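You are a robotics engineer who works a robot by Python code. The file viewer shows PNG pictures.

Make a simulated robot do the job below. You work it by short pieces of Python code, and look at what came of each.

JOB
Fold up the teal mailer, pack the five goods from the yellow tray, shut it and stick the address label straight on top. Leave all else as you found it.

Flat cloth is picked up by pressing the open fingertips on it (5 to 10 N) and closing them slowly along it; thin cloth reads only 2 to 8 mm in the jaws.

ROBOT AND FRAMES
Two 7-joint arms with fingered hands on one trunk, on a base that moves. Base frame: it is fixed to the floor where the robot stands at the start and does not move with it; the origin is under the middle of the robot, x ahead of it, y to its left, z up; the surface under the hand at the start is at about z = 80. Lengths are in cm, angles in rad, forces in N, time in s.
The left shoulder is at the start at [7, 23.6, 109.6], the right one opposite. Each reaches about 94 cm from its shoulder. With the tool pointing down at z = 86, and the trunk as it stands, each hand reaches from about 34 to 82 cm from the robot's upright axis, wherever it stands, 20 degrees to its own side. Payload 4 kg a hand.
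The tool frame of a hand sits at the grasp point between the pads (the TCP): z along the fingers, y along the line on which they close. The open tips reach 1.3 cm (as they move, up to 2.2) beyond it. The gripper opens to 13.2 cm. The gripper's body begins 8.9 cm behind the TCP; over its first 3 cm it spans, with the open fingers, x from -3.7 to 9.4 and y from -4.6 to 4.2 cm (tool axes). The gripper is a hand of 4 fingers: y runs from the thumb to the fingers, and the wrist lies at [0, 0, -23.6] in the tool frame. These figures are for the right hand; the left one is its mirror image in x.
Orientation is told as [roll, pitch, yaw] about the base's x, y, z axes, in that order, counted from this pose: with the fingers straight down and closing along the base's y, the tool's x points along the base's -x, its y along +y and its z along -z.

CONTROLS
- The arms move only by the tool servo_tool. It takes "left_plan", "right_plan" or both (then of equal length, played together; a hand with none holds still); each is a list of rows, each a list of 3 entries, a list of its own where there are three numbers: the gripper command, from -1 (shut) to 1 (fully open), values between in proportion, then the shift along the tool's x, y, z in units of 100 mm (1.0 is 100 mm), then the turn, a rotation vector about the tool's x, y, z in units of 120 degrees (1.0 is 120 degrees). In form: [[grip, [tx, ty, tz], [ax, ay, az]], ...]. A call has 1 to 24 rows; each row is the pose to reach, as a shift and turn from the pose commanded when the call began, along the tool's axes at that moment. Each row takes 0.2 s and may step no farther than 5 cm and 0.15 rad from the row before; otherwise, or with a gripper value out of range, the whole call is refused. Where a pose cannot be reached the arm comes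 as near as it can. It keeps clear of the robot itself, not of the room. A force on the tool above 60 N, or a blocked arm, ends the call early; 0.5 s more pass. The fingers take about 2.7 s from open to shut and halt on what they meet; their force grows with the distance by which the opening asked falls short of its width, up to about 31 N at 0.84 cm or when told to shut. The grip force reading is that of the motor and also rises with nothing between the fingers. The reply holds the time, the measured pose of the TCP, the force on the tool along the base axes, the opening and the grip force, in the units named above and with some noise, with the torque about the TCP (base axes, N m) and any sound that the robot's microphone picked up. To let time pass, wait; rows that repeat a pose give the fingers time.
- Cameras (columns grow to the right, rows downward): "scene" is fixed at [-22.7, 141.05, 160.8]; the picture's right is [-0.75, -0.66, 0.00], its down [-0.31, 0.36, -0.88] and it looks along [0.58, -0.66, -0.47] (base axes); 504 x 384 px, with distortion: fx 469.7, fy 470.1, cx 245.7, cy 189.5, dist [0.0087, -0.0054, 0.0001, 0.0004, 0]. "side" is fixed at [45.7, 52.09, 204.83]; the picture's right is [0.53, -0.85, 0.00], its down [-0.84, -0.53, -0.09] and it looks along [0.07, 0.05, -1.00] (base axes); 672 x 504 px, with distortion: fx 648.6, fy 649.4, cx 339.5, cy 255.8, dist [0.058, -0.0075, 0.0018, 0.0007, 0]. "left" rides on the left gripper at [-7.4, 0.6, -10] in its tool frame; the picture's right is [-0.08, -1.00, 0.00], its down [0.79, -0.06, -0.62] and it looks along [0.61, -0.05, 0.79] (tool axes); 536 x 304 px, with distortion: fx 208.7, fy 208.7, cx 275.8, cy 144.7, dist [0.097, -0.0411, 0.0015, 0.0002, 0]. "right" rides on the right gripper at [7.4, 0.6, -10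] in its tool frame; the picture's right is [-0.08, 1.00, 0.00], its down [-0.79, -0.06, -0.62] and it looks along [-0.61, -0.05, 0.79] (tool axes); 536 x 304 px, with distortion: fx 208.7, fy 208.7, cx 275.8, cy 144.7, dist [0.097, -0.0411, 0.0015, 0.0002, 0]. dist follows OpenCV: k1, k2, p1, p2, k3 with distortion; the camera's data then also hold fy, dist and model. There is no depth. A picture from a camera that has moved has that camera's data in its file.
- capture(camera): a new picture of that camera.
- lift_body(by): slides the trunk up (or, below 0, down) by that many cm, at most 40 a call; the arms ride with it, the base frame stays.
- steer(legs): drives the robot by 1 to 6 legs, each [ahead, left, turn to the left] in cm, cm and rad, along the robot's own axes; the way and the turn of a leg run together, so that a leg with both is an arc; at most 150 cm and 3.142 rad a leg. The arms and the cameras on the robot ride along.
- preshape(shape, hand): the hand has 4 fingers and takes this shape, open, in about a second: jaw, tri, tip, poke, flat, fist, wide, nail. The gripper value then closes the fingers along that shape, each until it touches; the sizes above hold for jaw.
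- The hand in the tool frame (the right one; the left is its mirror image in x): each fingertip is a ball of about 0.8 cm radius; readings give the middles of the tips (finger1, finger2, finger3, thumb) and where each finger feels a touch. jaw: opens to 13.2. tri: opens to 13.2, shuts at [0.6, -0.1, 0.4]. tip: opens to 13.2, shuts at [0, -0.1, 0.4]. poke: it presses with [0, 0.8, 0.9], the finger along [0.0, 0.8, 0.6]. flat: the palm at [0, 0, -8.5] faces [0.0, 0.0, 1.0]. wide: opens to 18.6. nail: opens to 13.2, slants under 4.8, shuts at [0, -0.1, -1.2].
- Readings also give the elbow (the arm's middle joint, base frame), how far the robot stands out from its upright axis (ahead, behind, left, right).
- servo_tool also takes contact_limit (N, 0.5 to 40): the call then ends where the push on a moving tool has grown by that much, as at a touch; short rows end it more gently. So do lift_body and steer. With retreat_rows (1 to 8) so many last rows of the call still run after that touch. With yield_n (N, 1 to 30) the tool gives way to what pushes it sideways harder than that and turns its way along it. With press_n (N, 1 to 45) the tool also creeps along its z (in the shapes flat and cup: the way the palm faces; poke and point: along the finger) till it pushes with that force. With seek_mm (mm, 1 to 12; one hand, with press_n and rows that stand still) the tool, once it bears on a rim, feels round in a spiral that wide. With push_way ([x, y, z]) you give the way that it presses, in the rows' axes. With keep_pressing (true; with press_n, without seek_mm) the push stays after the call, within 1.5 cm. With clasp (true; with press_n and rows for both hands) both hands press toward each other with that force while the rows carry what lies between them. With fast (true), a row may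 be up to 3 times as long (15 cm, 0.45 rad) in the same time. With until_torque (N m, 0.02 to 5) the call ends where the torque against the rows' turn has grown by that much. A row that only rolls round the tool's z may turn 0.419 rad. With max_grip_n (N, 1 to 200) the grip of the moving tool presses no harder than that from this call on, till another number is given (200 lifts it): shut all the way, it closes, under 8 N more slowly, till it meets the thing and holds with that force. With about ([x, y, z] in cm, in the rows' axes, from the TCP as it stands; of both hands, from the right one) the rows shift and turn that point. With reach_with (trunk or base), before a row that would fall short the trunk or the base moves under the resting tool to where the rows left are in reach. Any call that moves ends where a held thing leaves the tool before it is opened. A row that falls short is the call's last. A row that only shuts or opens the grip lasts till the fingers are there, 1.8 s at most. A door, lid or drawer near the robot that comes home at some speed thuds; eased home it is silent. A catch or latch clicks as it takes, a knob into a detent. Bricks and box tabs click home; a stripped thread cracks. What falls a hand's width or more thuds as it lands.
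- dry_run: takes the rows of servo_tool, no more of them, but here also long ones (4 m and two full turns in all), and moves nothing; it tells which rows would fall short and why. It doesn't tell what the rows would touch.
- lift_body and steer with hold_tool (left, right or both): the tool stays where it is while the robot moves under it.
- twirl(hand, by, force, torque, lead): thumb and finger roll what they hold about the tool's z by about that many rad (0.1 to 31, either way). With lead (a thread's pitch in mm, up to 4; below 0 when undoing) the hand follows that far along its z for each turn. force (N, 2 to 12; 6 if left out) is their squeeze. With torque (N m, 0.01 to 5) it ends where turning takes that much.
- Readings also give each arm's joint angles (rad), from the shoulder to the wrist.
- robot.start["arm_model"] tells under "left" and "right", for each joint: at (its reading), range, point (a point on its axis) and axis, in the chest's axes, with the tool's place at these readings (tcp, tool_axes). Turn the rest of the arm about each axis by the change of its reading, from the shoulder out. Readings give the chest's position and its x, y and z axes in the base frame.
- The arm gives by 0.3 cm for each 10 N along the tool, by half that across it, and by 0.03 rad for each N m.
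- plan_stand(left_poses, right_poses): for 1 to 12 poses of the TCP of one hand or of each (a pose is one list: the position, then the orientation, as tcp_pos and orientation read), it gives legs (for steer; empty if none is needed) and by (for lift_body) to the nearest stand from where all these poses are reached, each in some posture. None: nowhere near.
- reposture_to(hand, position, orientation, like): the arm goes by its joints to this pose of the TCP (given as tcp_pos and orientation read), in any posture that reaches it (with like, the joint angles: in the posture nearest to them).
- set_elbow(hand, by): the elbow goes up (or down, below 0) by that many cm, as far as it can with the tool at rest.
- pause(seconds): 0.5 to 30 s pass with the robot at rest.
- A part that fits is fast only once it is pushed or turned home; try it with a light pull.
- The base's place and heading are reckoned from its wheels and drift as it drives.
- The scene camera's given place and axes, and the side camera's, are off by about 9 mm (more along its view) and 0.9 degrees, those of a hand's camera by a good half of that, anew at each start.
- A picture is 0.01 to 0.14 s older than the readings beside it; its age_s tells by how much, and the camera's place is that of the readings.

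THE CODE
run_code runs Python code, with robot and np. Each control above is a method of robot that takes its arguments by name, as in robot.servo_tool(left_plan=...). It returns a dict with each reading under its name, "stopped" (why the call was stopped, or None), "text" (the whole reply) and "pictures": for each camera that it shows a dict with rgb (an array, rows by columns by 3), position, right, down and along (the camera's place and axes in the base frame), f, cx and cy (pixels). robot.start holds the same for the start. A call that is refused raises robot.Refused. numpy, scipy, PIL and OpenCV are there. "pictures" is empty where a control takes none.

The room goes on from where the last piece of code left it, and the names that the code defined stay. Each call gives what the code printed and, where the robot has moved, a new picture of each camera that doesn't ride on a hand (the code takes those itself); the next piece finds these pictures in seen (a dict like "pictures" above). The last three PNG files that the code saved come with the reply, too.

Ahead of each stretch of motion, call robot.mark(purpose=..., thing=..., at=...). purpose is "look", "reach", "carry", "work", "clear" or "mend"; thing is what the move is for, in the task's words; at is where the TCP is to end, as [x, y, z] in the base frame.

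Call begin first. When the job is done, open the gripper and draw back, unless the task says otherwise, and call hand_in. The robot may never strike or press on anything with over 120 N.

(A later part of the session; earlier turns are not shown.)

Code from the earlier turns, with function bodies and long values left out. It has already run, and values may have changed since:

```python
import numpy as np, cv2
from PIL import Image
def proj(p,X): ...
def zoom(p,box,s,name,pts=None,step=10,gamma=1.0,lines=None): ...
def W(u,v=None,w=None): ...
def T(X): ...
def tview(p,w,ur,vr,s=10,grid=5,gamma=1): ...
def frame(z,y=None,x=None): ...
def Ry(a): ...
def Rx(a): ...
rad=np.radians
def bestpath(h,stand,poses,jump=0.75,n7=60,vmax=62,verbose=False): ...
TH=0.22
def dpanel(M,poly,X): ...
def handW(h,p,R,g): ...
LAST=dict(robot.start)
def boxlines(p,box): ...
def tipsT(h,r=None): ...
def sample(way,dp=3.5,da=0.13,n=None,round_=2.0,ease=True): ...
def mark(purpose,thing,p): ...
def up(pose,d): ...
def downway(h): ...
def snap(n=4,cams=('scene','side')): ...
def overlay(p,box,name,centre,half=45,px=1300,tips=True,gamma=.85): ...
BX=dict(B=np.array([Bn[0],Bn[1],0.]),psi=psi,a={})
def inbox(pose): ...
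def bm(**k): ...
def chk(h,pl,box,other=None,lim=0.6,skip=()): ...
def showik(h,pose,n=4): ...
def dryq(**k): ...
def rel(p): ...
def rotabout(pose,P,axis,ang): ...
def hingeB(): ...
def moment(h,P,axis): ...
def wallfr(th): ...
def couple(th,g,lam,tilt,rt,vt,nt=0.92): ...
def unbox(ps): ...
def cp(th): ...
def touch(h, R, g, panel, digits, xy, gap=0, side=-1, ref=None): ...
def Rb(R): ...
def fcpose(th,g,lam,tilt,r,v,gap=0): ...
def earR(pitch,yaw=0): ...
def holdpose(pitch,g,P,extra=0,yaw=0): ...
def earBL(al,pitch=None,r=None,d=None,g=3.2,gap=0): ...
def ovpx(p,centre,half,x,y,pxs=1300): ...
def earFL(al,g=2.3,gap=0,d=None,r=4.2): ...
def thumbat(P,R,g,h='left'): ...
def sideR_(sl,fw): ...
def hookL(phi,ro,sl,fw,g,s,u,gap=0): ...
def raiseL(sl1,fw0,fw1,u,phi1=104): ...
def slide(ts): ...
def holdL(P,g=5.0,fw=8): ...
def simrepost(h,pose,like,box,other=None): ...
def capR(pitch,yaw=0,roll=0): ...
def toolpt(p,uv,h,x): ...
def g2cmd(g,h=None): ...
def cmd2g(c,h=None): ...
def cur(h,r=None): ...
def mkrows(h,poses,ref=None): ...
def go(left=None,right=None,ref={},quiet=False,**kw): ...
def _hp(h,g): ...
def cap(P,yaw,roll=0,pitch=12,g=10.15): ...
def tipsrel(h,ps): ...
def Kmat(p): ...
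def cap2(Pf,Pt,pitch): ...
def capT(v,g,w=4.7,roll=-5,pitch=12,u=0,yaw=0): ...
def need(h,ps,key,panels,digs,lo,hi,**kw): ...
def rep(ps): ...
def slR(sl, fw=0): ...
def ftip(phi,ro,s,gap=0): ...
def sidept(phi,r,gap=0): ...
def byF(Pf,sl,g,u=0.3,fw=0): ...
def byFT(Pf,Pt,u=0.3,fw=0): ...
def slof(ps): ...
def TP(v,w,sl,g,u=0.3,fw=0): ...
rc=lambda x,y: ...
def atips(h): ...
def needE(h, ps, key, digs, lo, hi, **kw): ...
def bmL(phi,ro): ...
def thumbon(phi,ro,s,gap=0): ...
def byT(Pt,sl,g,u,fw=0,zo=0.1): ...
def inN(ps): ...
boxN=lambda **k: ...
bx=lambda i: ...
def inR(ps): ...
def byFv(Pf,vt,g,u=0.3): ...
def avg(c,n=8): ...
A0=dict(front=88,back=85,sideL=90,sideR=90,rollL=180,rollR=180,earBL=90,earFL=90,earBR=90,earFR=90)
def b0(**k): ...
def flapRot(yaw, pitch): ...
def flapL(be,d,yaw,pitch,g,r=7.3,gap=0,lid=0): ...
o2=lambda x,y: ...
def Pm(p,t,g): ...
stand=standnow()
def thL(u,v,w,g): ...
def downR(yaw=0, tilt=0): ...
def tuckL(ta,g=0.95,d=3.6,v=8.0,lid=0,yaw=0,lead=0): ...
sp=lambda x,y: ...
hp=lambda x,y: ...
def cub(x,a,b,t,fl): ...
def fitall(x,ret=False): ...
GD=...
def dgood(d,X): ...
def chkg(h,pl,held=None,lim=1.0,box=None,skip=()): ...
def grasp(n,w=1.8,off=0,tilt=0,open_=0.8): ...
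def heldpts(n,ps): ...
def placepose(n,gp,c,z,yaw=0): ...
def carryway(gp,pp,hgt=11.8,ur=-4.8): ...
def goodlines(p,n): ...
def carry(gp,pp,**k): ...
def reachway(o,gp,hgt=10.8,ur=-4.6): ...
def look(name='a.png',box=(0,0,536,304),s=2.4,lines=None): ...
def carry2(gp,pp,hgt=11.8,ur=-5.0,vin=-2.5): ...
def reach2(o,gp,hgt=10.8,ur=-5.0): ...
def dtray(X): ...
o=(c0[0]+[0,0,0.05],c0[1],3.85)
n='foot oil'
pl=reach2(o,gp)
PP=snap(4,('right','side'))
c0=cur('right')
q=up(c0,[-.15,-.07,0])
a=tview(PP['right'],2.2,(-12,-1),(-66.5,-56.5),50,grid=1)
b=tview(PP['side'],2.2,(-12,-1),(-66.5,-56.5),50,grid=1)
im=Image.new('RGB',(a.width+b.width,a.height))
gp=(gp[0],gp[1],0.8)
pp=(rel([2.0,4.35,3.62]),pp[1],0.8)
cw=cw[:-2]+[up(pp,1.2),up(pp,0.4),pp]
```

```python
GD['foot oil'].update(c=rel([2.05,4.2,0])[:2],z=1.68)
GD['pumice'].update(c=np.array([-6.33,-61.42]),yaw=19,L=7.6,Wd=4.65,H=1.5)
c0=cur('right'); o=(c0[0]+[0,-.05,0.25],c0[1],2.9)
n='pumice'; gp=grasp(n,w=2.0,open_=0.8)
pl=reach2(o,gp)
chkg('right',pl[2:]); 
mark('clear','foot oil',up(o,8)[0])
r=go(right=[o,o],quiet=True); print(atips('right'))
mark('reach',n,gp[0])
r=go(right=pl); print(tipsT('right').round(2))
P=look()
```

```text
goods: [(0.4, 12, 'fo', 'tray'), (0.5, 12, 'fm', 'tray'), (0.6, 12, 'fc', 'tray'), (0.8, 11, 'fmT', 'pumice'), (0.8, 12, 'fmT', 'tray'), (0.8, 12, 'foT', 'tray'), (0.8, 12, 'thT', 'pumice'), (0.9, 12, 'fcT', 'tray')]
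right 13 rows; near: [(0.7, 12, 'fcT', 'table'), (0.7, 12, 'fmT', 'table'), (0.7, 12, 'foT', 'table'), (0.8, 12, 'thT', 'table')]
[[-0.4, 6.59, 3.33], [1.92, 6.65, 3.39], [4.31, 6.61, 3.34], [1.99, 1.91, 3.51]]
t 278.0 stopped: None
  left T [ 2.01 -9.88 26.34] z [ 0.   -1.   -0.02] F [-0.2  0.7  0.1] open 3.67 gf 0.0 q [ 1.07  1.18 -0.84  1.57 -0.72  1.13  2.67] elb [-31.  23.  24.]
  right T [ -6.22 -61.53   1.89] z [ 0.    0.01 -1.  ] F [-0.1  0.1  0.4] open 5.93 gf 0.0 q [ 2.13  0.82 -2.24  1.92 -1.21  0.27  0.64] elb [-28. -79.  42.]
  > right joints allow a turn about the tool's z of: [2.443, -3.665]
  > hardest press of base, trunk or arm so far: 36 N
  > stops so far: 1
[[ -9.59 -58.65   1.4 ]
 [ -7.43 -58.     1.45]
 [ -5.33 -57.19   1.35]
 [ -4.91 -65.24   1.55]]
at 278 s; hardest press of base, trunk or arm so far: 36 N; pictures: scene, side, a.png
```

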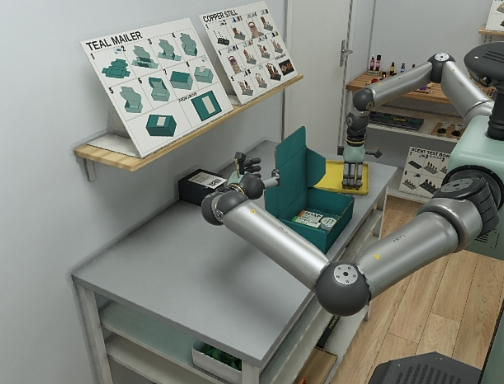

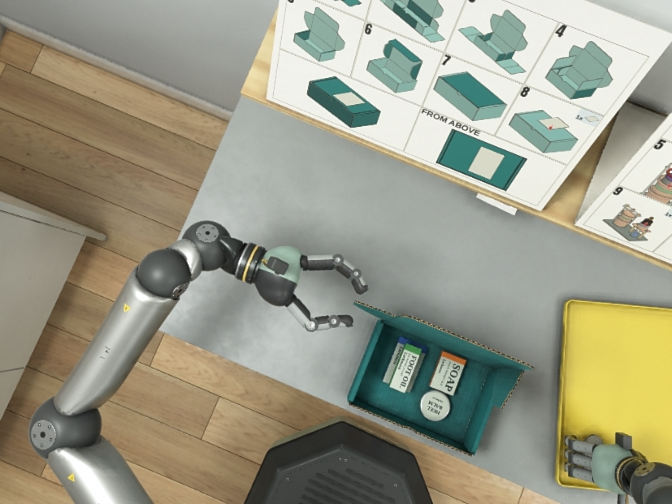

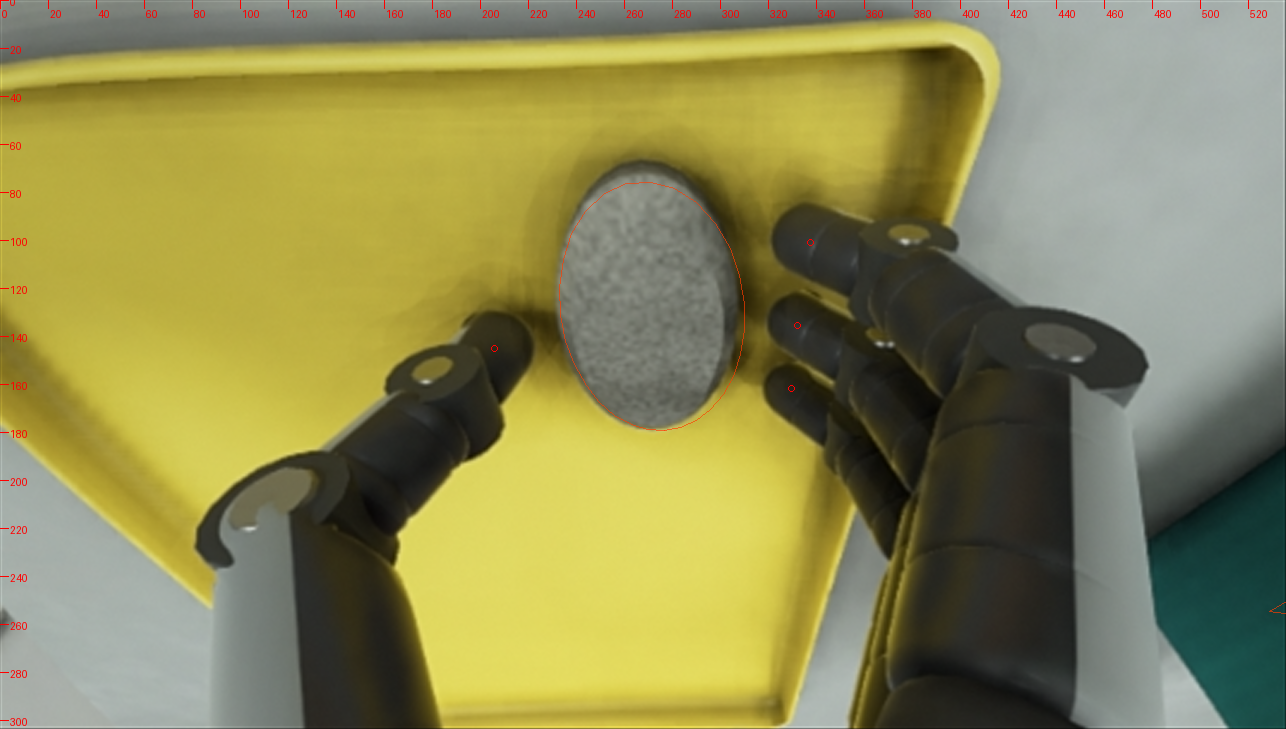

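```python
c0=cur('right'); q=(c0[0]+c0[1]@[0.33,-.05,0],c0[1],c0[2])
r=go(right=[(q[0],q[1],3.6)]+[(q[0],q[1],0.8)]*4,max_grip_n=12)
print(tipsT('right').round(2))
P=look(box=(140,40,400,220),s=4)
```

```text
t 280.1 stopped: None
  left T [ 2.02 -9.9  26.36] z [ 0.   -1.   -0.02] F [-0.1  0.2 -0.3] open 3.67 gf 0.0 q [ 1.07  1.18 -0.84  1.57 -0.72  1.13  2.67] elb [-31.  23.  24.]
  right T [ -6.53 -61.6    1.7 ] z [ 0.    0.01 -1.  ] F [ 0.  -0.3  1.1] open 3.75 gf 12.6 q [ 2.13  0.83 -2.24  1.93 -1.21  0.26  0.64] elb [-28. -79.  42.]
  > left_mean force: [0.06, -0.01, 0.01]
  > right_mean force: [-0.1, 0.11, 0.69]
  > right_touch: [[2.22, 1.84, 0.5], [0.12, 2.21, 0.54], [-2.13, 1.62, 0.46], [0.0, -2.16, 0.2]]
  > right joints allow a turn about the tool's z of: [2.269, -3.665]
  > hardest press of base, trunk or arm so far: 36 N
  > stops so far: 1
[[ -9.46 -59.95   1.18]
 [ -7.44 -59.     1.17]
 [ -5.08 -58.74   1.17]
 [ -5.58 -64.34   1.38]]
at 280 s; hardest press of base, trunk or arm so far: 36 N; pictures: scene, side, a.png
```

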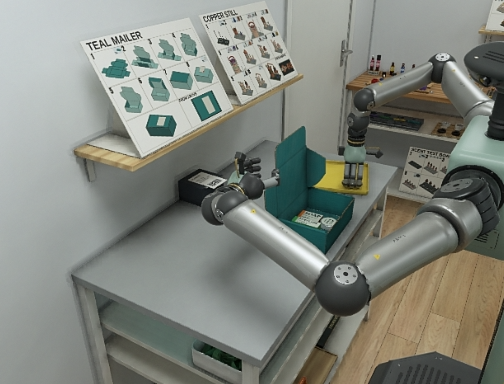

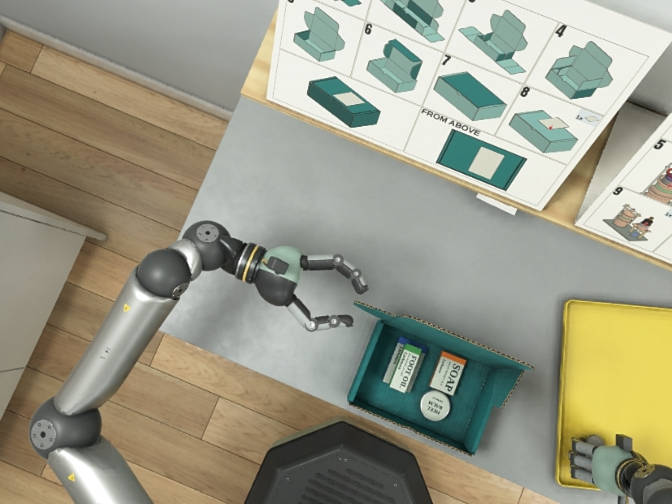

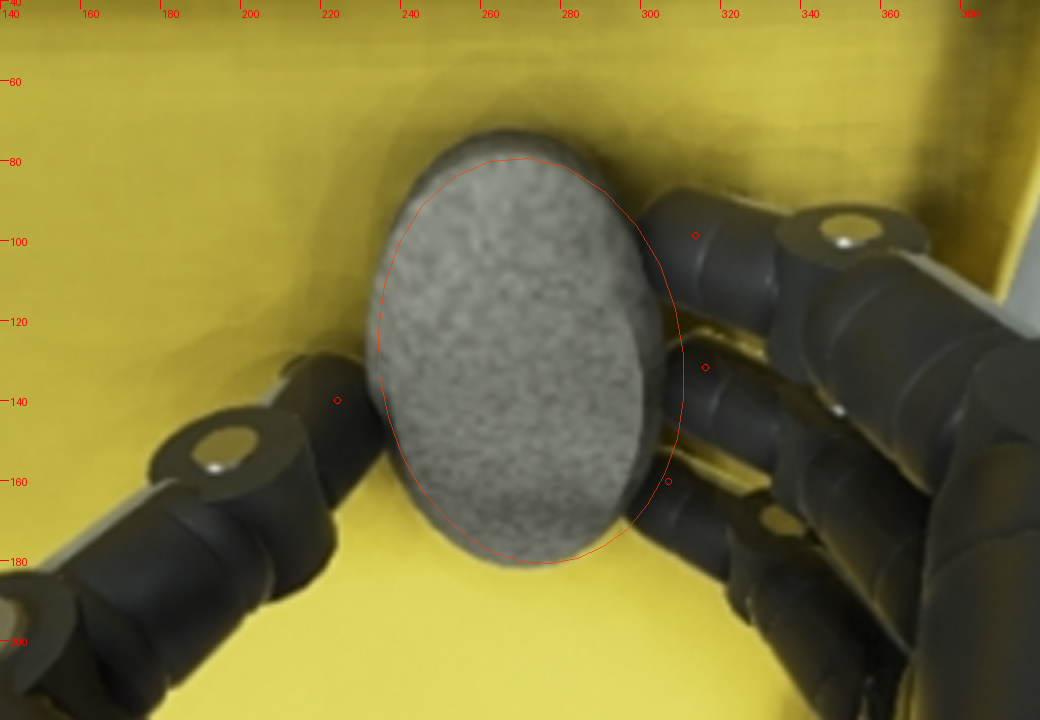

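```python
gp=cur('right'); gp=(gp[0],gp[1],0.8); GD[n].update(c=gp[0][:2]+(gp[1]@[0.2,-0.05,0])[:2],z=0.38)
pp=(rel([2.25,-3.8,3.35]),downR(0,0),0.8)
cw=carry2(gp,pp,vin=-3.3); cw=cw[:-2]+[up(pp,1.2),up(pp,0.4),pp]
chkg('right',[(p,R,3.0) for p,R,g in cw],held=heldpts(n,gp))
mark('carry',n,pp[0])
r=go(right=cw)
print(atips('right'))
GD[n].update(c=rel([2.05,-3.85,0])[:2],z=1.75,yaw=0)
P=look(lines=True)
```

```text
goods: [(0.3, 14, 'HELD', 'soap'), (0.5, 14, 'HELD', 'heel balm tin'), (0.6, 14, 'fcT', 'soap'), (0.6, 14, 'fmT', 'soap'), (0.6, 14, 'foT', 'soap'), (0.6, 14, 'thT', 'soap'), (1.0, 0, 'HELD', 'tray')]
right 15 rows; near: [(0.5, 12, 'pod', 'lid')]
t 283.7 stopped: None
  left T [ 2.01 -9.84 26.35] z [ 0.01 -1.   -0.02] F [-0.5  0.5  0.5] open 3.67 gf 0.1 q [ 1.07  1.18 -0.84  1.57 -0.72  1.12  2.67] elb [-31.  23.  24.]
  right T [ -4.02 -31.65   3.48] z [-0. -0. -1.] F [0.7 0.4 1.9] open 3.65 gf 12.3 q [ 2.02  0.09 -2.01  1.63 -1.15  0.42  1.49] elb [-18. -56.  44.]
  > right_touch: [[2.2, 1.97, 0.48], [0.18, 2.18, 0.46], [-2.17, 1.69, 0.69], [0.0, -2.16, 0.29]]
  > right joints allow a turn about the tool's z of: [1.571, -4.712]
  > hardest press of base, trunk or arm so far: 36 N
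  > stops so far: 1
[[0.17, -1.29, 2.96], [2.39, -1.07, 2.93], [4.7, -1.6, 2.92], [2.38, -6.73, 3.18]]
at 284 s; hardest press of base, trunk or arm so far: 36 N; pictures: scene, side, a.png
```

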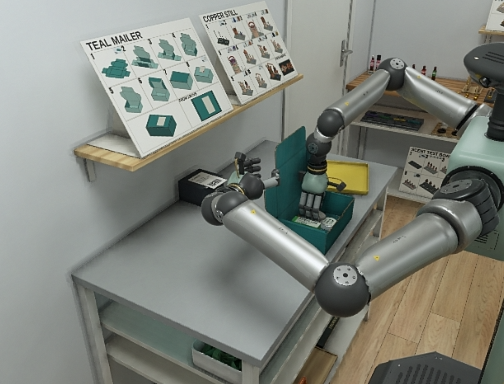

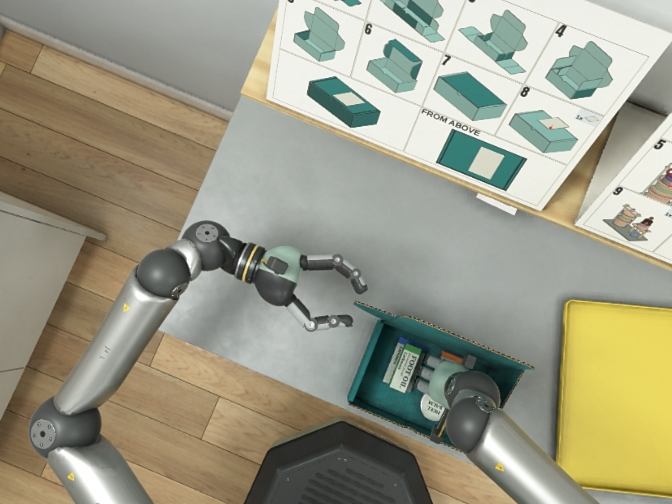

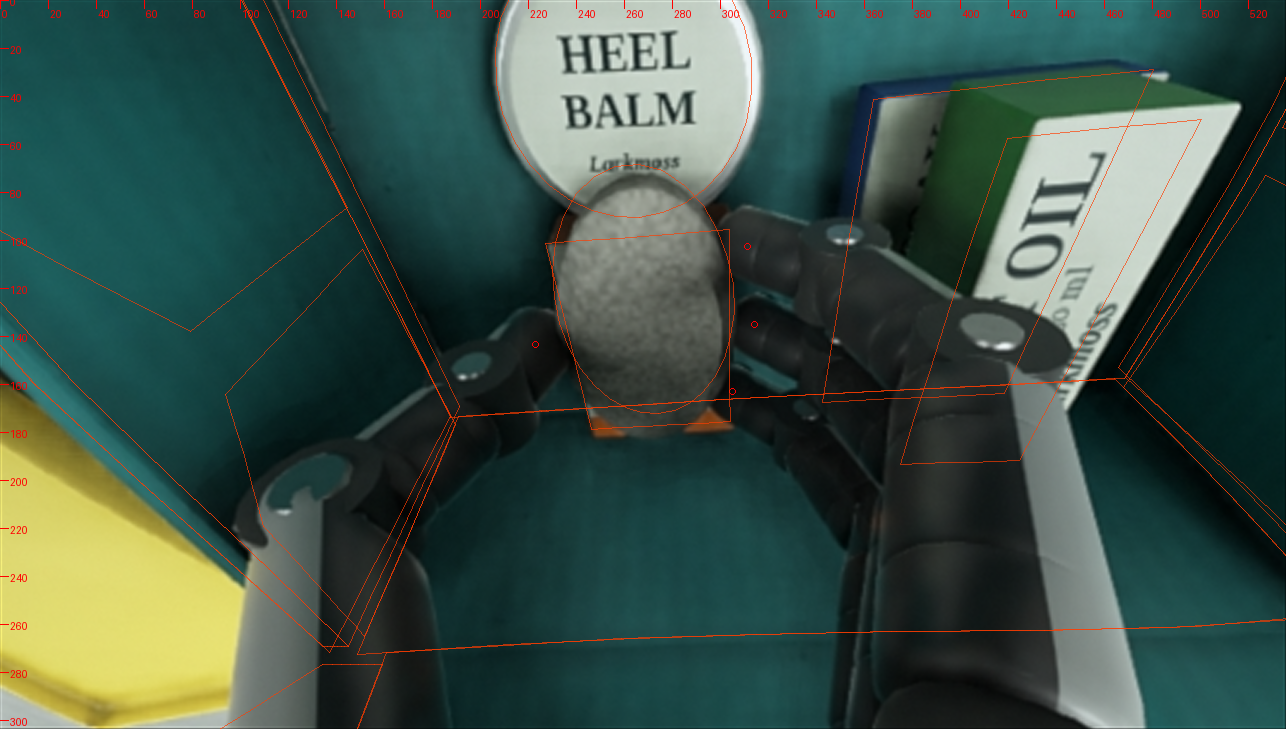

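```python
S=snap(4,('left','side','scene'))
b=bm(); PL=S['left']
zoom(PL,(0,0,536,304),2.4,'a.png',lines=boxlines(PL,b),pts=proj(PL,W(tipsT('left'))),step=20)
overlay(S['side'],b,'b.png',rel([3,0,12]),half=24,px=1100)
overlay(S['scene'],b,'c.png',rel([3,0,14]),half=24,px=1000)
print(A0)
```

```text
{'front': 90, 'back': 88, 'sideL': 90, 'sideR': 90, 'rollL': 180, 'rollR': 180, 'earBL': 90, 'earFL': 90, 'earBR': 90, 'earFR': 90}
at 284 s; hardest press of base, trunk or arm so far: 36 N; pictures: a.png, b.png, c.png
```

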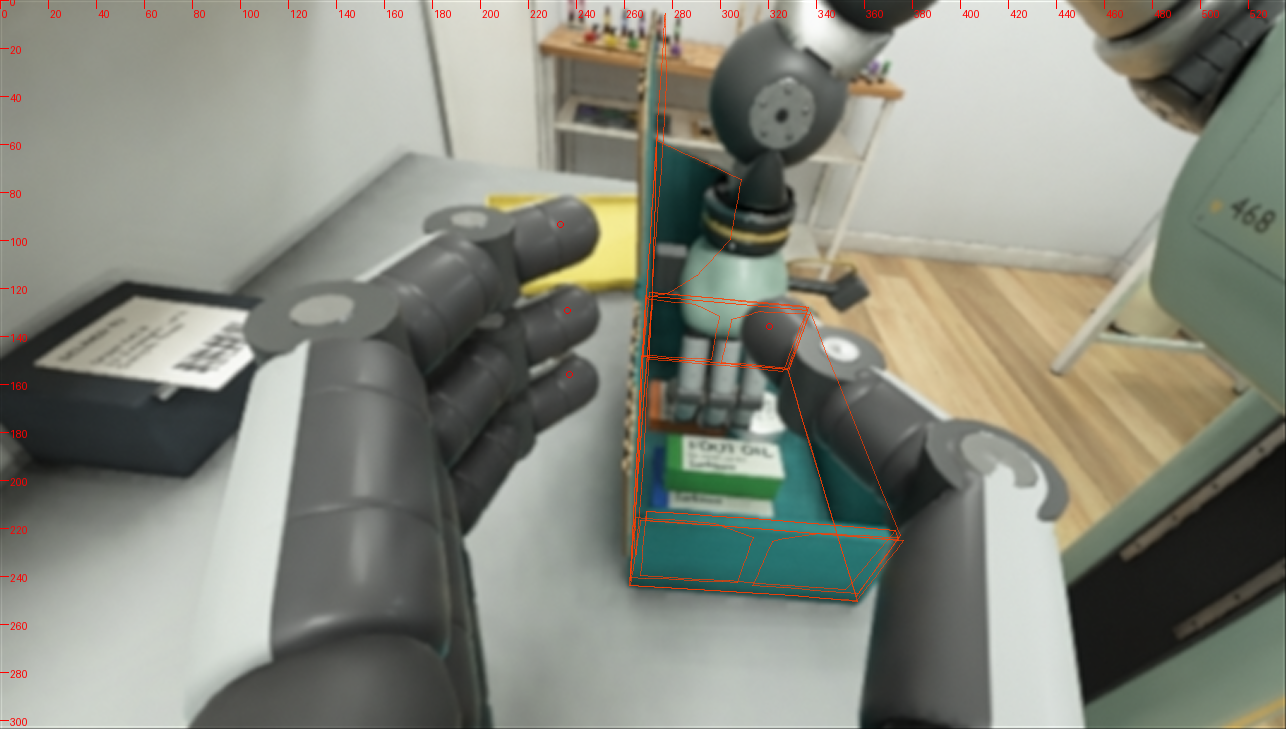

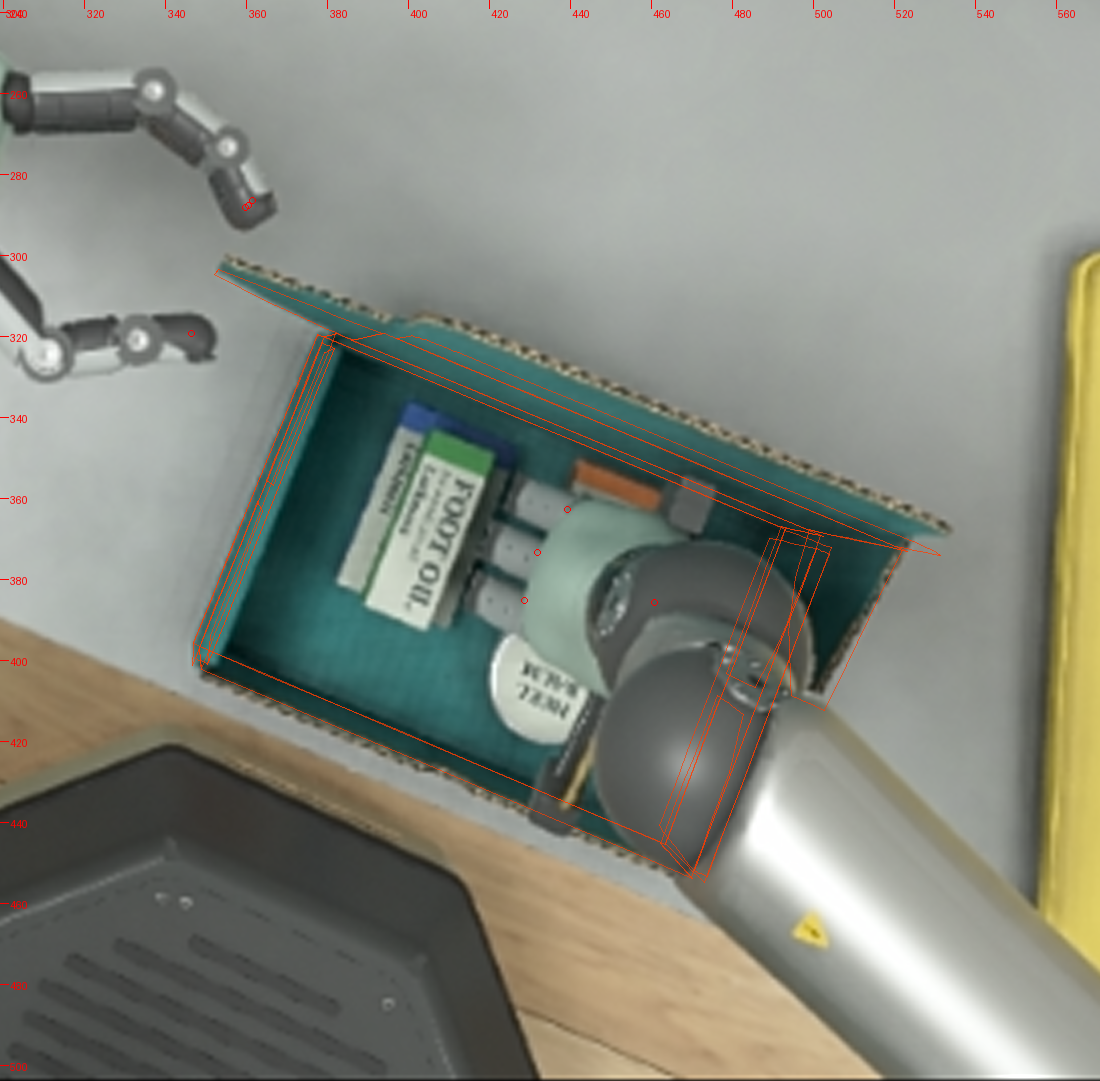

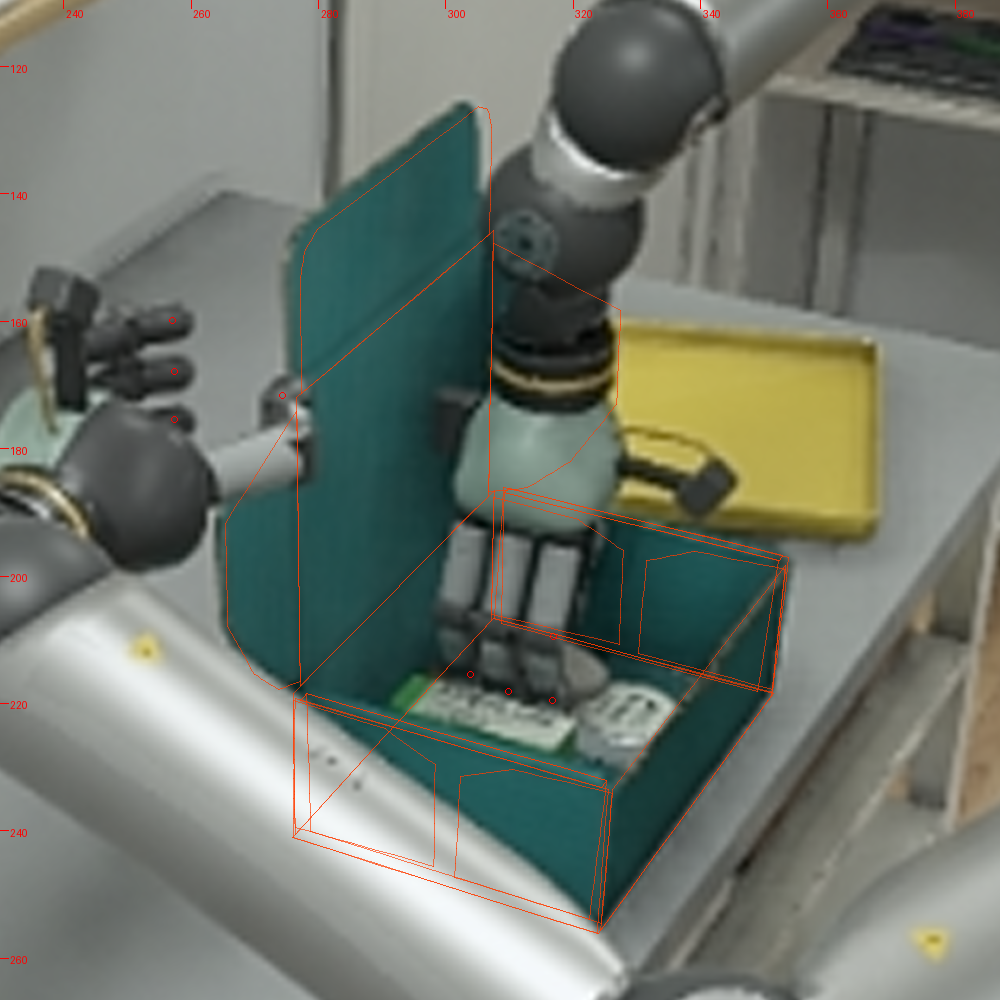

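```python
BX['a'].update(back=86.8,dustR=93); A0['back']=86.8
GD['pumice']['c']=rel([2.3,-3.85,0])[:2]
def tuckL(ta,g=0.95,d=3.6,v=8.0,lid=0,yaw=0,lead=0,back=86.8):
    M=b0(tuck=ta,lid=lid,back=back)['tuck'][0]; P=M[:3,:3]@np.array([30.37+d,v,TH/2])+M[:3,3]
    R=frame([0,-1,0],y=-M[:3,2]); R=R@Rx(rad(lead))@Ry(rad(yaw)); return (P-R@np.array([0,-.1,.45]),R,g)
for yw in (-12,0,12):
    ps=tuckL(0,yaw=yw); print(yw,ps[1][:,2].round(2),tipsrel('left',inbox(ps)))
for tilt,u in ((8,-3.0),(12,-2.6),(14,-2.2)):
    hp_=(rel([u,-4.0,0.25+0.8+0.5+2.3*np.sin(rad(tilt))]),downR(0,tilt),4.0)
    print(tilt,u,tipsrel('right',hp_)); chkg('right',[hp_])
    for lid in (0,6):
        print('   lid',lid,[min([(round(float((dpanel(*bm(tuck=t,lid=lid)['tuck'],X)-r).min()),1),k) for k,(X,r) in handW('right',*hp_).items()]) for t in (70,90,110)])
    showik('right',hp_,3)
```

```text
-12 [ 0.01 -0.98  0.21] {'fc': [10.4, 8.4, 28.5], 'fm': [10.3, 8.0, 26.2], 'fo': [10.1, 7.5, 24.0], 'th': [8.2, 8.0, 26.3]}
0 [ 0. -1.  0.] {'fc': [10.4, 8.0, 28.5], 'fm': [10.3, 8.0, 26.2], 'fo': [10.1, 8.0, 23.9], 'th': [8.2, 8.0, 26.3]}
12 [-0.01 -0.98 -0.21] {'fc': [10.4, 7.5, 28.5], 'fm': [10.3, 8.0, 26.2], 'fo': [10.1, 8.4, 24.0], 'th': [8.2, 8.0, 26.4]}
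8 -3.0 {'fc': [-5.2, 0.0, 1.1], 'fm': [-2.9, 0.0, 1.4], 'fo': [-0.7, 0.0, 1.7], 'th': [-2.9, -8.2, 1.5]}
  goods: [(0.3, 0, 'fmT', 'heel balm tin'), (0.6, 0, 'fm', 'foot soak'), (0.6, 0, 'fo', 'foot oil'), (0.6, 0, 'fo', 'foot soak'), (0.7, 0, 'fm', 'heel balm tin'), (0.7, 0, 'foT', 'foot soak'), (0.8, 0, 'fmT', 'foot soak'), (0.9, 0, 'foT', 'heel balm tin'), (0.9, 0, 'thT', 'heel balm tin'), (1.0, 0, 'fcT', 'heel balm tin')]
right 1 rows; near: [(0.0, 0, 'fcT', 'floor'), (0.3, 0, 'fcT', 'table'), (0.4, 0, 'fc', 'front'), (0.4, 0, 'fmT', 'floor'), (0.4, 0, 'th', 'innerR'), (0.5, 0, 'th', 'earFR'), (0.5, 0, 'thT', 'floor'), (0.6, 0, 'fmT', 'table'), (0.7, 0, 'fc', 'floor'), (0.7, 0, 'foT', 'floor')]
   lid 0 [(3.7, 'wrist'), (3.4, 'wrist'), (4.1, 'wrist')]
   lid 6 [(1.9, 'wrist'), (2.2, 'wrist'), (2.7, 'wrist')]
right [ -9.4 -31.8   1.9] 8
     [ 1.91  0.17 -1.85  1.92 -1.27  0.11  1.69] [-17. -59.  41.] []
     [ 2.24  0.02 -2.22  1.97 -0.79  0.27  1.84] [-21. -54.  50.] []
     [ 2.52 -0.26 -2.54  2.   -0.25  0.36  2.04] [-27. -45.  55.] []
12 -2.6 {'fc': [-4.7, 0.0, 1.1], 'fm': [-2.5, 0.0, 1.5], 'fo': [-0.2, 0.0, 2.0], 'th': [-2.5, -8.2, 1.6]}
  goods: [(0.3, 0, 'fmT', 'heel balm tin'), (0.5, 0, 'fm', 'foot soak'), (0.7, 0, 'fcT', 'heel balm tin'), (0.7, 0, 'fm', 'heel balm tin'), (0.7, 0, 'fmT', 'foot soak'), (0.7, 0, 'fo', 'foot oil'), (0.7, 0, 'foT', 'foot soak'), (0.8, 0, 'fo', 'foot soak'), (0.9, 0, 'fm', 'foot oil'), (0.9, 0, 'foT', 'soap')]
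right 1 rows; near: [(0.0, 0, 'fcT', 'floor'), (0.3, 0, 'fcT', 'table'), (0.4, 0, 'fc', 'front'), (0.4, 0, 'th', 'innerR'), (0.5, 0, 'fmT', 'floor'), (0.5, 0, 'th', 'earFR'), (0.6, 0, 'thT', 'floor'), (0.7, 0, 'fc', 'floor'), (0.7, 0, 'fmT', 'table'), (0.8, 0, 'th', 'spineR')]
   lid 0 [(4.9, 'wrist'), (4.6, 'wrist'), (4.7, 'pod')]
   lid 6 [(3.1, 'wrist'), (3.3, 'wrist'), (3.4, 'pod')]
right [ -9.  -31.8   2. ] 7
     [ 1.94  0.16 -1.87  1.96 -1.25  0.04  1.74] [-17. -59.  42.] []
     [ 2.29 -0.02 -2.25  2.01 -0.75  0.2   1.89] [-22. -53.  51.] []
     [ 2.51 -0.24 -2.5   2.04 -0.33  0.27  2.04] [-27. -46.  55.] []
14 -2.2 {'fc': [-4.3, 0.0, 1.1], 'fm': [-2.1, 0.0, 1.6], 'fo': [0.2, 0.0, 2.2], 'th': [-2.1, -8.2, 1.7]}
  goods: [(0.4, 0, 'fmT', 'heel balm tin'), (0.5, 0, 'fm', 'foot soak'), (0.6, 0, 'fcT', 'heel balm tin'), (0.7, 0, 'fm', 'foot oil'), (0.7, 0, 'fmT', 'foot soak'), (0.8, 0, 'fm', 'heel balm tin'), (0.8, 0, 'fo', 'foot oil'), (0.8, 0, 'foT', 'foot soak'), (0.8, 0, 'foT', 'soap'), (0.9, 0, 'fc', 'heel balm tin')]
right 1 rows; near: [(0.0, 0, 'fcT', 'floor'), (0.3, 0, 'fcT', 'table'), (0.4, 0, 'th', 'innerR'), (0.5, 0, 'th', 'earFR'), (0.6, 0, 'fc', 'front'), (0.6, 0, 'fmT', 'floor'), (0.7, 0, 'fc', 'floor'), (0.7, 0, 'thT', 'floor'), (0.8, 0, 'fmT', 'table'), (0.8, 0, 'th', 'spineR')]
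   lid 0 [(5.3, 'wrist'), (4.9, 'wrist'), (4.6, 'pod')]
   lid 6 [(3.5, 'wrist'), (3.6, 'wrist'), (3.4, 'pod')]
right [ -8.6 -31.8   2.1] 8
     [ 1.9   0.17 -1.83  1.97 -1.3  -0.02  1.74] [-16. -59.  40.] []
     [ 2.27 -0.   -2.22  2.02 -0.8   0.15  1.89] [-21. -53.  51.] []
     [ 2.57 -0.31 -2.55  2.05 -0.23  0.24  2.09] [-29. -43.  56.] []
at 284 s; hardest press of base, trunk or arm so far: 36 N; pictures: none, as the robot has not moved
```

```python
c0=cur('right'); o=(c0[0]+[0,0,0.05],c0[1],3.75)
HP=(rel([-2.9,-4.0,2.1]),downR(0,6),4.0)
wayR=[o,(o[0]+[-1.5,-.1,0.3],o[1],3.9),(HP[0]+[0.4,0,1.6],HP[1],4.0),HP]
YW=10
tl=lambda ta,**k: up(inbox(tuckL(ta,**{**dict(yaw=YW,v=7.8),**k})),0.15)
wayL=[cur('left'),tl(0,g=2.3,v=13),tl(0,g=1.9)]
plR=sample(wayR,n=6,round_=1.5); plL=sample(wayL,n=6)
chkg('right',plR[1:],lim=0.6); chk('left',plL,bm(),other=handW('right',*HP),lim=1.0)
roll=[tl(t,g=0.8) for t in np.linspace(0,110,15)]
chk('left',roll,lambda i:bm(tuck=110*i/14),other=handW('right',*HP),lim=1.5,skip=(('f','tuck'),('thT','tuck')))
m,Pq=bestpath('left',stand,[(p,R) for p,R,g in plL+roll]); print(m); print(Pq[::3].round(2))
print(dryq(left=plL+roll))
```

```text
goods: [(0.3, 4, 'fmT', 'heel balm tin')]
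right 5 rows; near: [(0.3, 4, 'fcT', 'floor'), (0.4, 3, 'th', 'innerR'), (0.5, 2, 'th', 'spineR'), (0.5, 3, 'th', 'earFR'), (0.6, 4, 'fcT', 'table'), (0.6, 4, 'fmT', 'floor')]
left 6 rows; near: []
left 15 rows; near: [(0.3, 7, 'th', 'tuck'), (0.5, 14, 'palm', 'dustL'), (0.7, 14, 'foT', 'lid'), (1.1, 13, 'fo', 'lid')]
0.35595830815982415
[[ 1.02  1.08 -0.66  1.51 -1.04  1.04  2.49]
 [ 1.16  1.01 -0.77  1.57 -1.04  0.89  2.59]
 [ 1.09  0.92 -0.65  1.59 -1.11  0.79  2.59]
 [ 0.94  0.96 -0.51  1.74 -1.02  0.7   2.29]
 [ 0.82  1.05 -0.49  1.87 -0.82  0.66  1.98]
 [ 0.64  1.05 -0.37  1.94 -0.74  0.62  1.58]
 [ 0.55  1.08 -0.4   1.96 -0.58  0.64  1.17]]
every row is in reach
at 284 s; hardest press of base, trunk or arm so far: 36 N; pictures: scene, side
```

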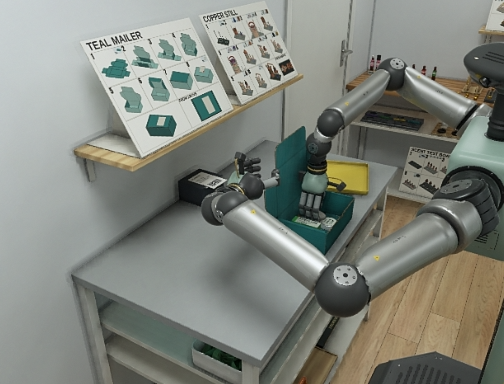

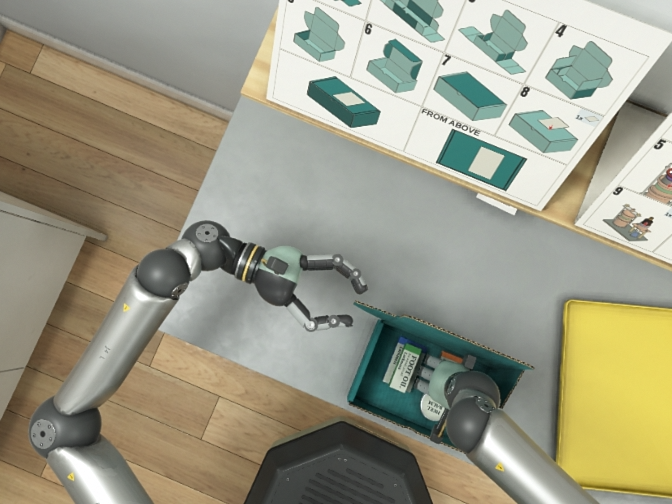

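```python
mark('clear','pumice',o[0])
r=go(right=[o,o],quiet=True); print(atips('right'))
mark('reach','teal mailer (floor and tuck flap)',HP[0])
r=go(left=plL,right=plR); print(atips('right'),atips('left'))
S=snap(2,('left','right'))
zoom(S['left'],(100,0,460,304),3,'a.png',lines=boxlines(S['left'],bm()),pts=proj(S['left'],W(tipsT('left'))),step=20)
P=look('b.png')
```

```text
[[-0.0, 0.06, 2.86], [2.33, 0.01, 3.0], [4.65, 0.16, 3.03], [2.41, -7.58, 3.16]]
t 286.9 stopped: None
  left T [  2.93 -19.5   26.48] z [-0.02 -0.98 -0.17] F [ 0.5 -0.3 -0.5] open 2.25 gf 0.0 q [ 1.23  1.02 -0.91  1.64 -0.85  0.87  2.73] elb [-26.  20.  25.]
  right T [ -9.28 -31.86   2.  ] z [ 0.1   0.   -0.99] F [ 1.1 -0.1  1. ] open 6.28 gf 0.0 q [ 2.02  0.16 -1.96  1.93 -1.14  0.2   1.71] elb [-17. -58.  44.]
  > right_touch: [[2.76, 4.16, 1.52], -, -, [-0.03, -6.96, -4.81]]
  > left joints allow a turn about the tool's z of: [6.283, -0.524]
  > right joints allow a turn about the tool's z of: [1.396, -4.887]
  > hardest press of base, trunk or arm so far: 36 N
  > stops so far: 1
[[-5.1, 0.02, 1.22], [-2.9, -0.11, 1.53], [-0.56, -0.03, 1.73], [-2.78, -8.22, 1.59]] [[11.39, 7.42, 28.49], [11.24, 7.78, 26.26], [11.16, 8.17, 24.05], [7.45, 8.05, 26.53]]
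at 287 s; hardest press of base, trunk or arm so far: 36 N; pictures: scene, side, a.png, b.png
```

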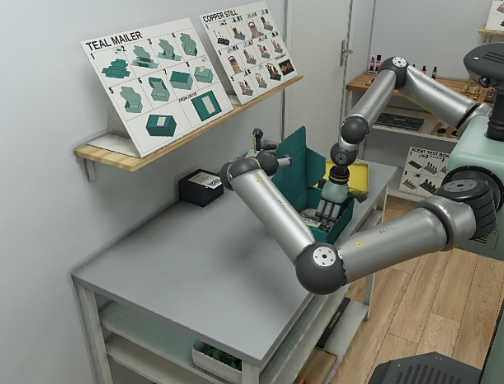

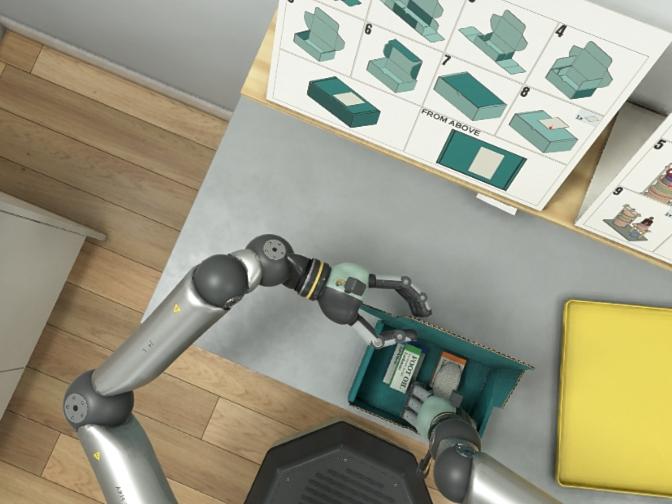

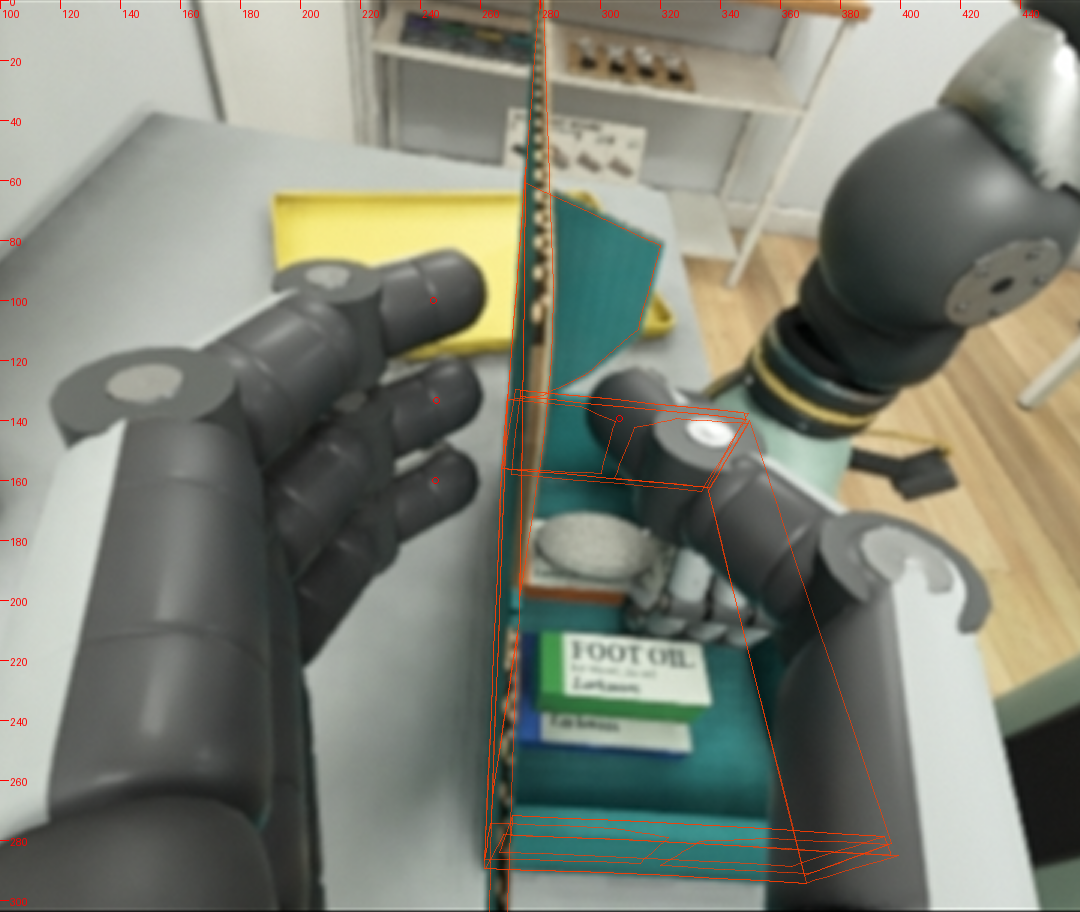

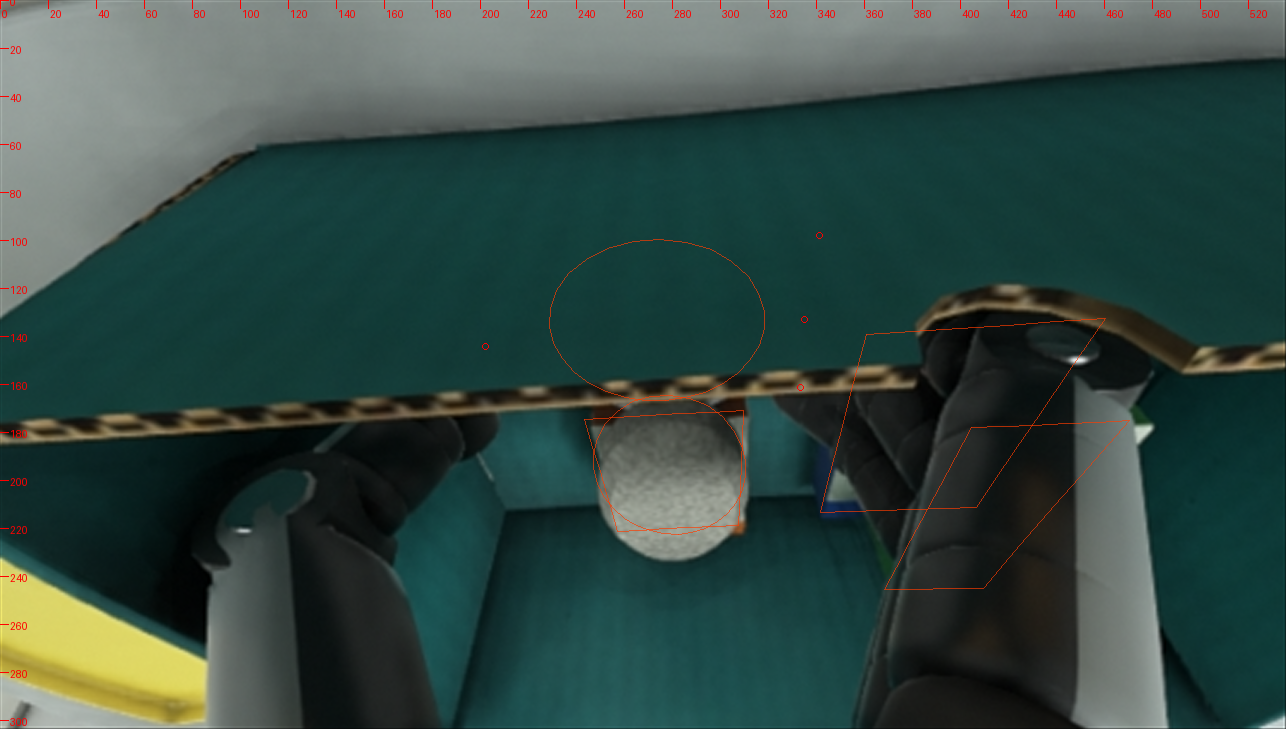

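```python
c0=cur('right'); mark('work','teal mailer (hold it down)',c0[0])
q=up(c0,[0,.15,0])
r=go(right=[q,q,q],press_n=16,push_way=downway('right'),keep_pressing=True); print(atips('right'))
c0=cur('left'); mark('reach','tuck flap',c0[0])
r=go(left=[(c0[0],c0[1],0.8)]*3,max_grip_n=20); print(atips('left'))
```

```text
t 288.0 stopped: None
  left T [  2.89 -19.51  26.47] z [-0.02 -0.98 -0.17] F [-0.9  0.1  0.3] open 2.08 gf 0.1 q [ 1.23  1.01 -0.91  1.64 -0.85  0.87  2.73] elb [-26.  20.  25.]
  right T [ -9.28 -31.75   1.76] z [ 0.1   0.02 -1.  ] F [-0.3 -0.  14.3] open 6.28 gf 0.1 q [ 2.    0.16 -1.95  1.92 -1.13  0.2   1.7 ] elb [-17. -58.  43.]
  > left_mean force: [0.16, -0.1, -0.18]
  > right_mean force: [0.23, -0.21, 13.54]
  > right_touch: [[2.78, 3.89, 1.31], -, -, [0.61, -4.61, 1.4]]
  > right joints allow a turn about the tool's z of: [1.396, -4.887]
  > hardest press of base, trunk or arm so far: 36 N
  > stops so far: 1
[[-5.02, -0.05, 1.22], [-2.91, 0.01, 1.35], [-0.56, 0.09, 1.55], [-2.75, -8.08, 1.21]]
t 290.4 stopped: None
  left T [  2.93 -19.74  26.43] z [-0.01 -0.99 -0.17] F [-0.1 -2.3  1.5] open 0.0 gf 19.9 q [ 1.23  1.01 -0.91  1.64 -0.85  0.87  2.72] elb [-26.  20.  25.]
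  right T [ -9.35 -31.75   1.81] z [ 0.1   0.02 -1.  ] F [ 0.8 -4.1 16.9] open 6.28 gf 0.1 q [ 2.    0.17 -1.95  1.92 -1.13  0.2   1.7 ] elb [-17. -59.  43.]
  > left_mean force: [0.46, -0.55, 0.15]
  > left_touch: [[-2.3, 0.09, 0.42], [-0.03, 0.11, 0.48], [2.29, 0.13, 0.54], [0.06, -0.19, 0.31]]
  > right_mean force: [0.87, -2.06, 16.64]
  > right_touch: [[2.77, 4.02, 1.34], -, -, -]
  > left joints allow a turn about the tool's z of: [6.283, -0.524]
  > hardest press of base, trunk or arm so far: 36 N
  > stops so far: 1
[[10.01, 7.2, 28.62], [9.96, 7.65, 26.4], [9.81, 7.97, 24.07], [8.47, 7.77, 26.45]]
at 290 s; hardest press of base, trunk or arm so far: 36 N; pictures: scene, side
```

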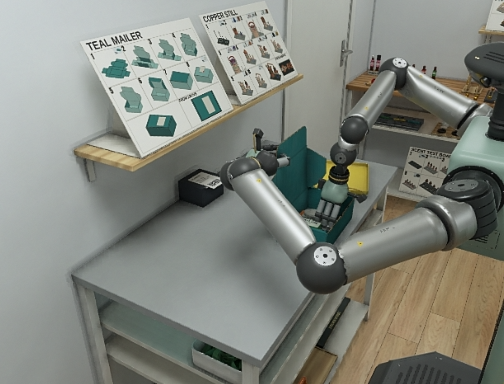

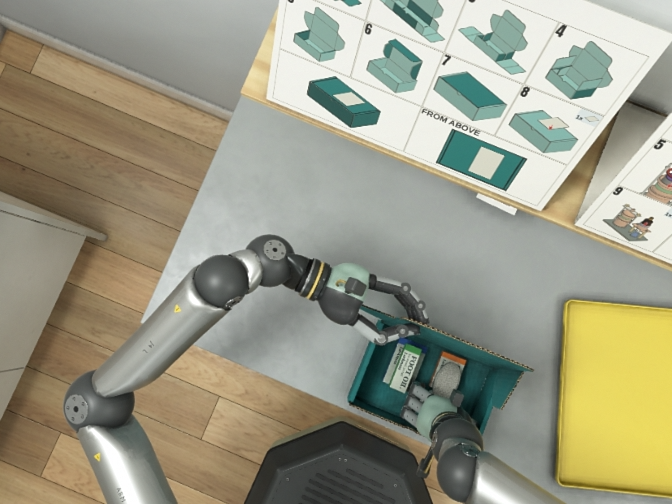

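```python
c0=cur('left'); PIN0=c0
CR=rel([9.0,0,22.83]); AX=np.array([0,-1.,0])
rl=lambda a:rotabout((PIN0[0],PIN0[1],0.8),CR,AX,rad(a))
print(unbox(rl(90))[0].round(2),unbox(tl(90))[0].round(2))
pl=[rl(a) for a in (4,12,20,28,36,44,52,60)]
mark('work','tuck flap',rl(110)[0])
r=go(left=pl,contact_limit=14); print(atips('left'),LAST['left_torque'])
S=snap(2,('left','side'))
b=bm(tuck=60)
zoom(S['left'],(100,0,460,304),3,'a.png',lines=boxlines(S['left'],b),pts=proj(S['left'],W(tipsT('left'))),step=20)
overlay(S['side'],b,'b.png',rel([3,0,12]),half=24,px=1100)
```

```text
[ 5.4   8.09 23.18] [ 5.35  8.24 23.15]
t 292.4 stopped: None
  left T [ -0.55 -19.59  25.33] z [ 0.14 -0.98 -0.1 ] F [-2.2 -1.2  7.4] open 0.0 gf 20.2 q [ 1.04  1.23 -0.93  1.95 -0.41  0.69  1.92] elb [-33.  24.  24.]
  right T [ -9.39 -31.83   1.81] z [ 0.1   0.02 -1.  ] F [ 0.1 -4.7 17. ] open 6.3 gf 0.1 q [ 2.    0.17 -1.96  1.92 -1.13  0.2   1.69] elb [-18. -59.  43.]
  > left_touch: [[-2.4, 0.42, 0.51], [-0.16, 0.07, 0.48], [2.24, -0.2, 0.45], [0.09, -0.24, 0.33]]
  > right_touch: [[2.85, 4.02, 1.56], -, -, [-0.05, -7.03, -4.71]]
  > left joints allow a turn about the tool's z of: [5.061, -1.222]
  > hardest press of base, trunk or arm so far: 36 N
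  > stops so far: 1
[[4.52, 7.34, 27.25], [6.35, 7.74, 25.94], [8.03, 8.27, 24.39], [5.41, 7.91, 24.58]] [-0.11, 0.08, -0.02]
at 293 s; hardest press of base, trunk or arm so far: 36 N; pictures: scene, side, a.png, b.png
```

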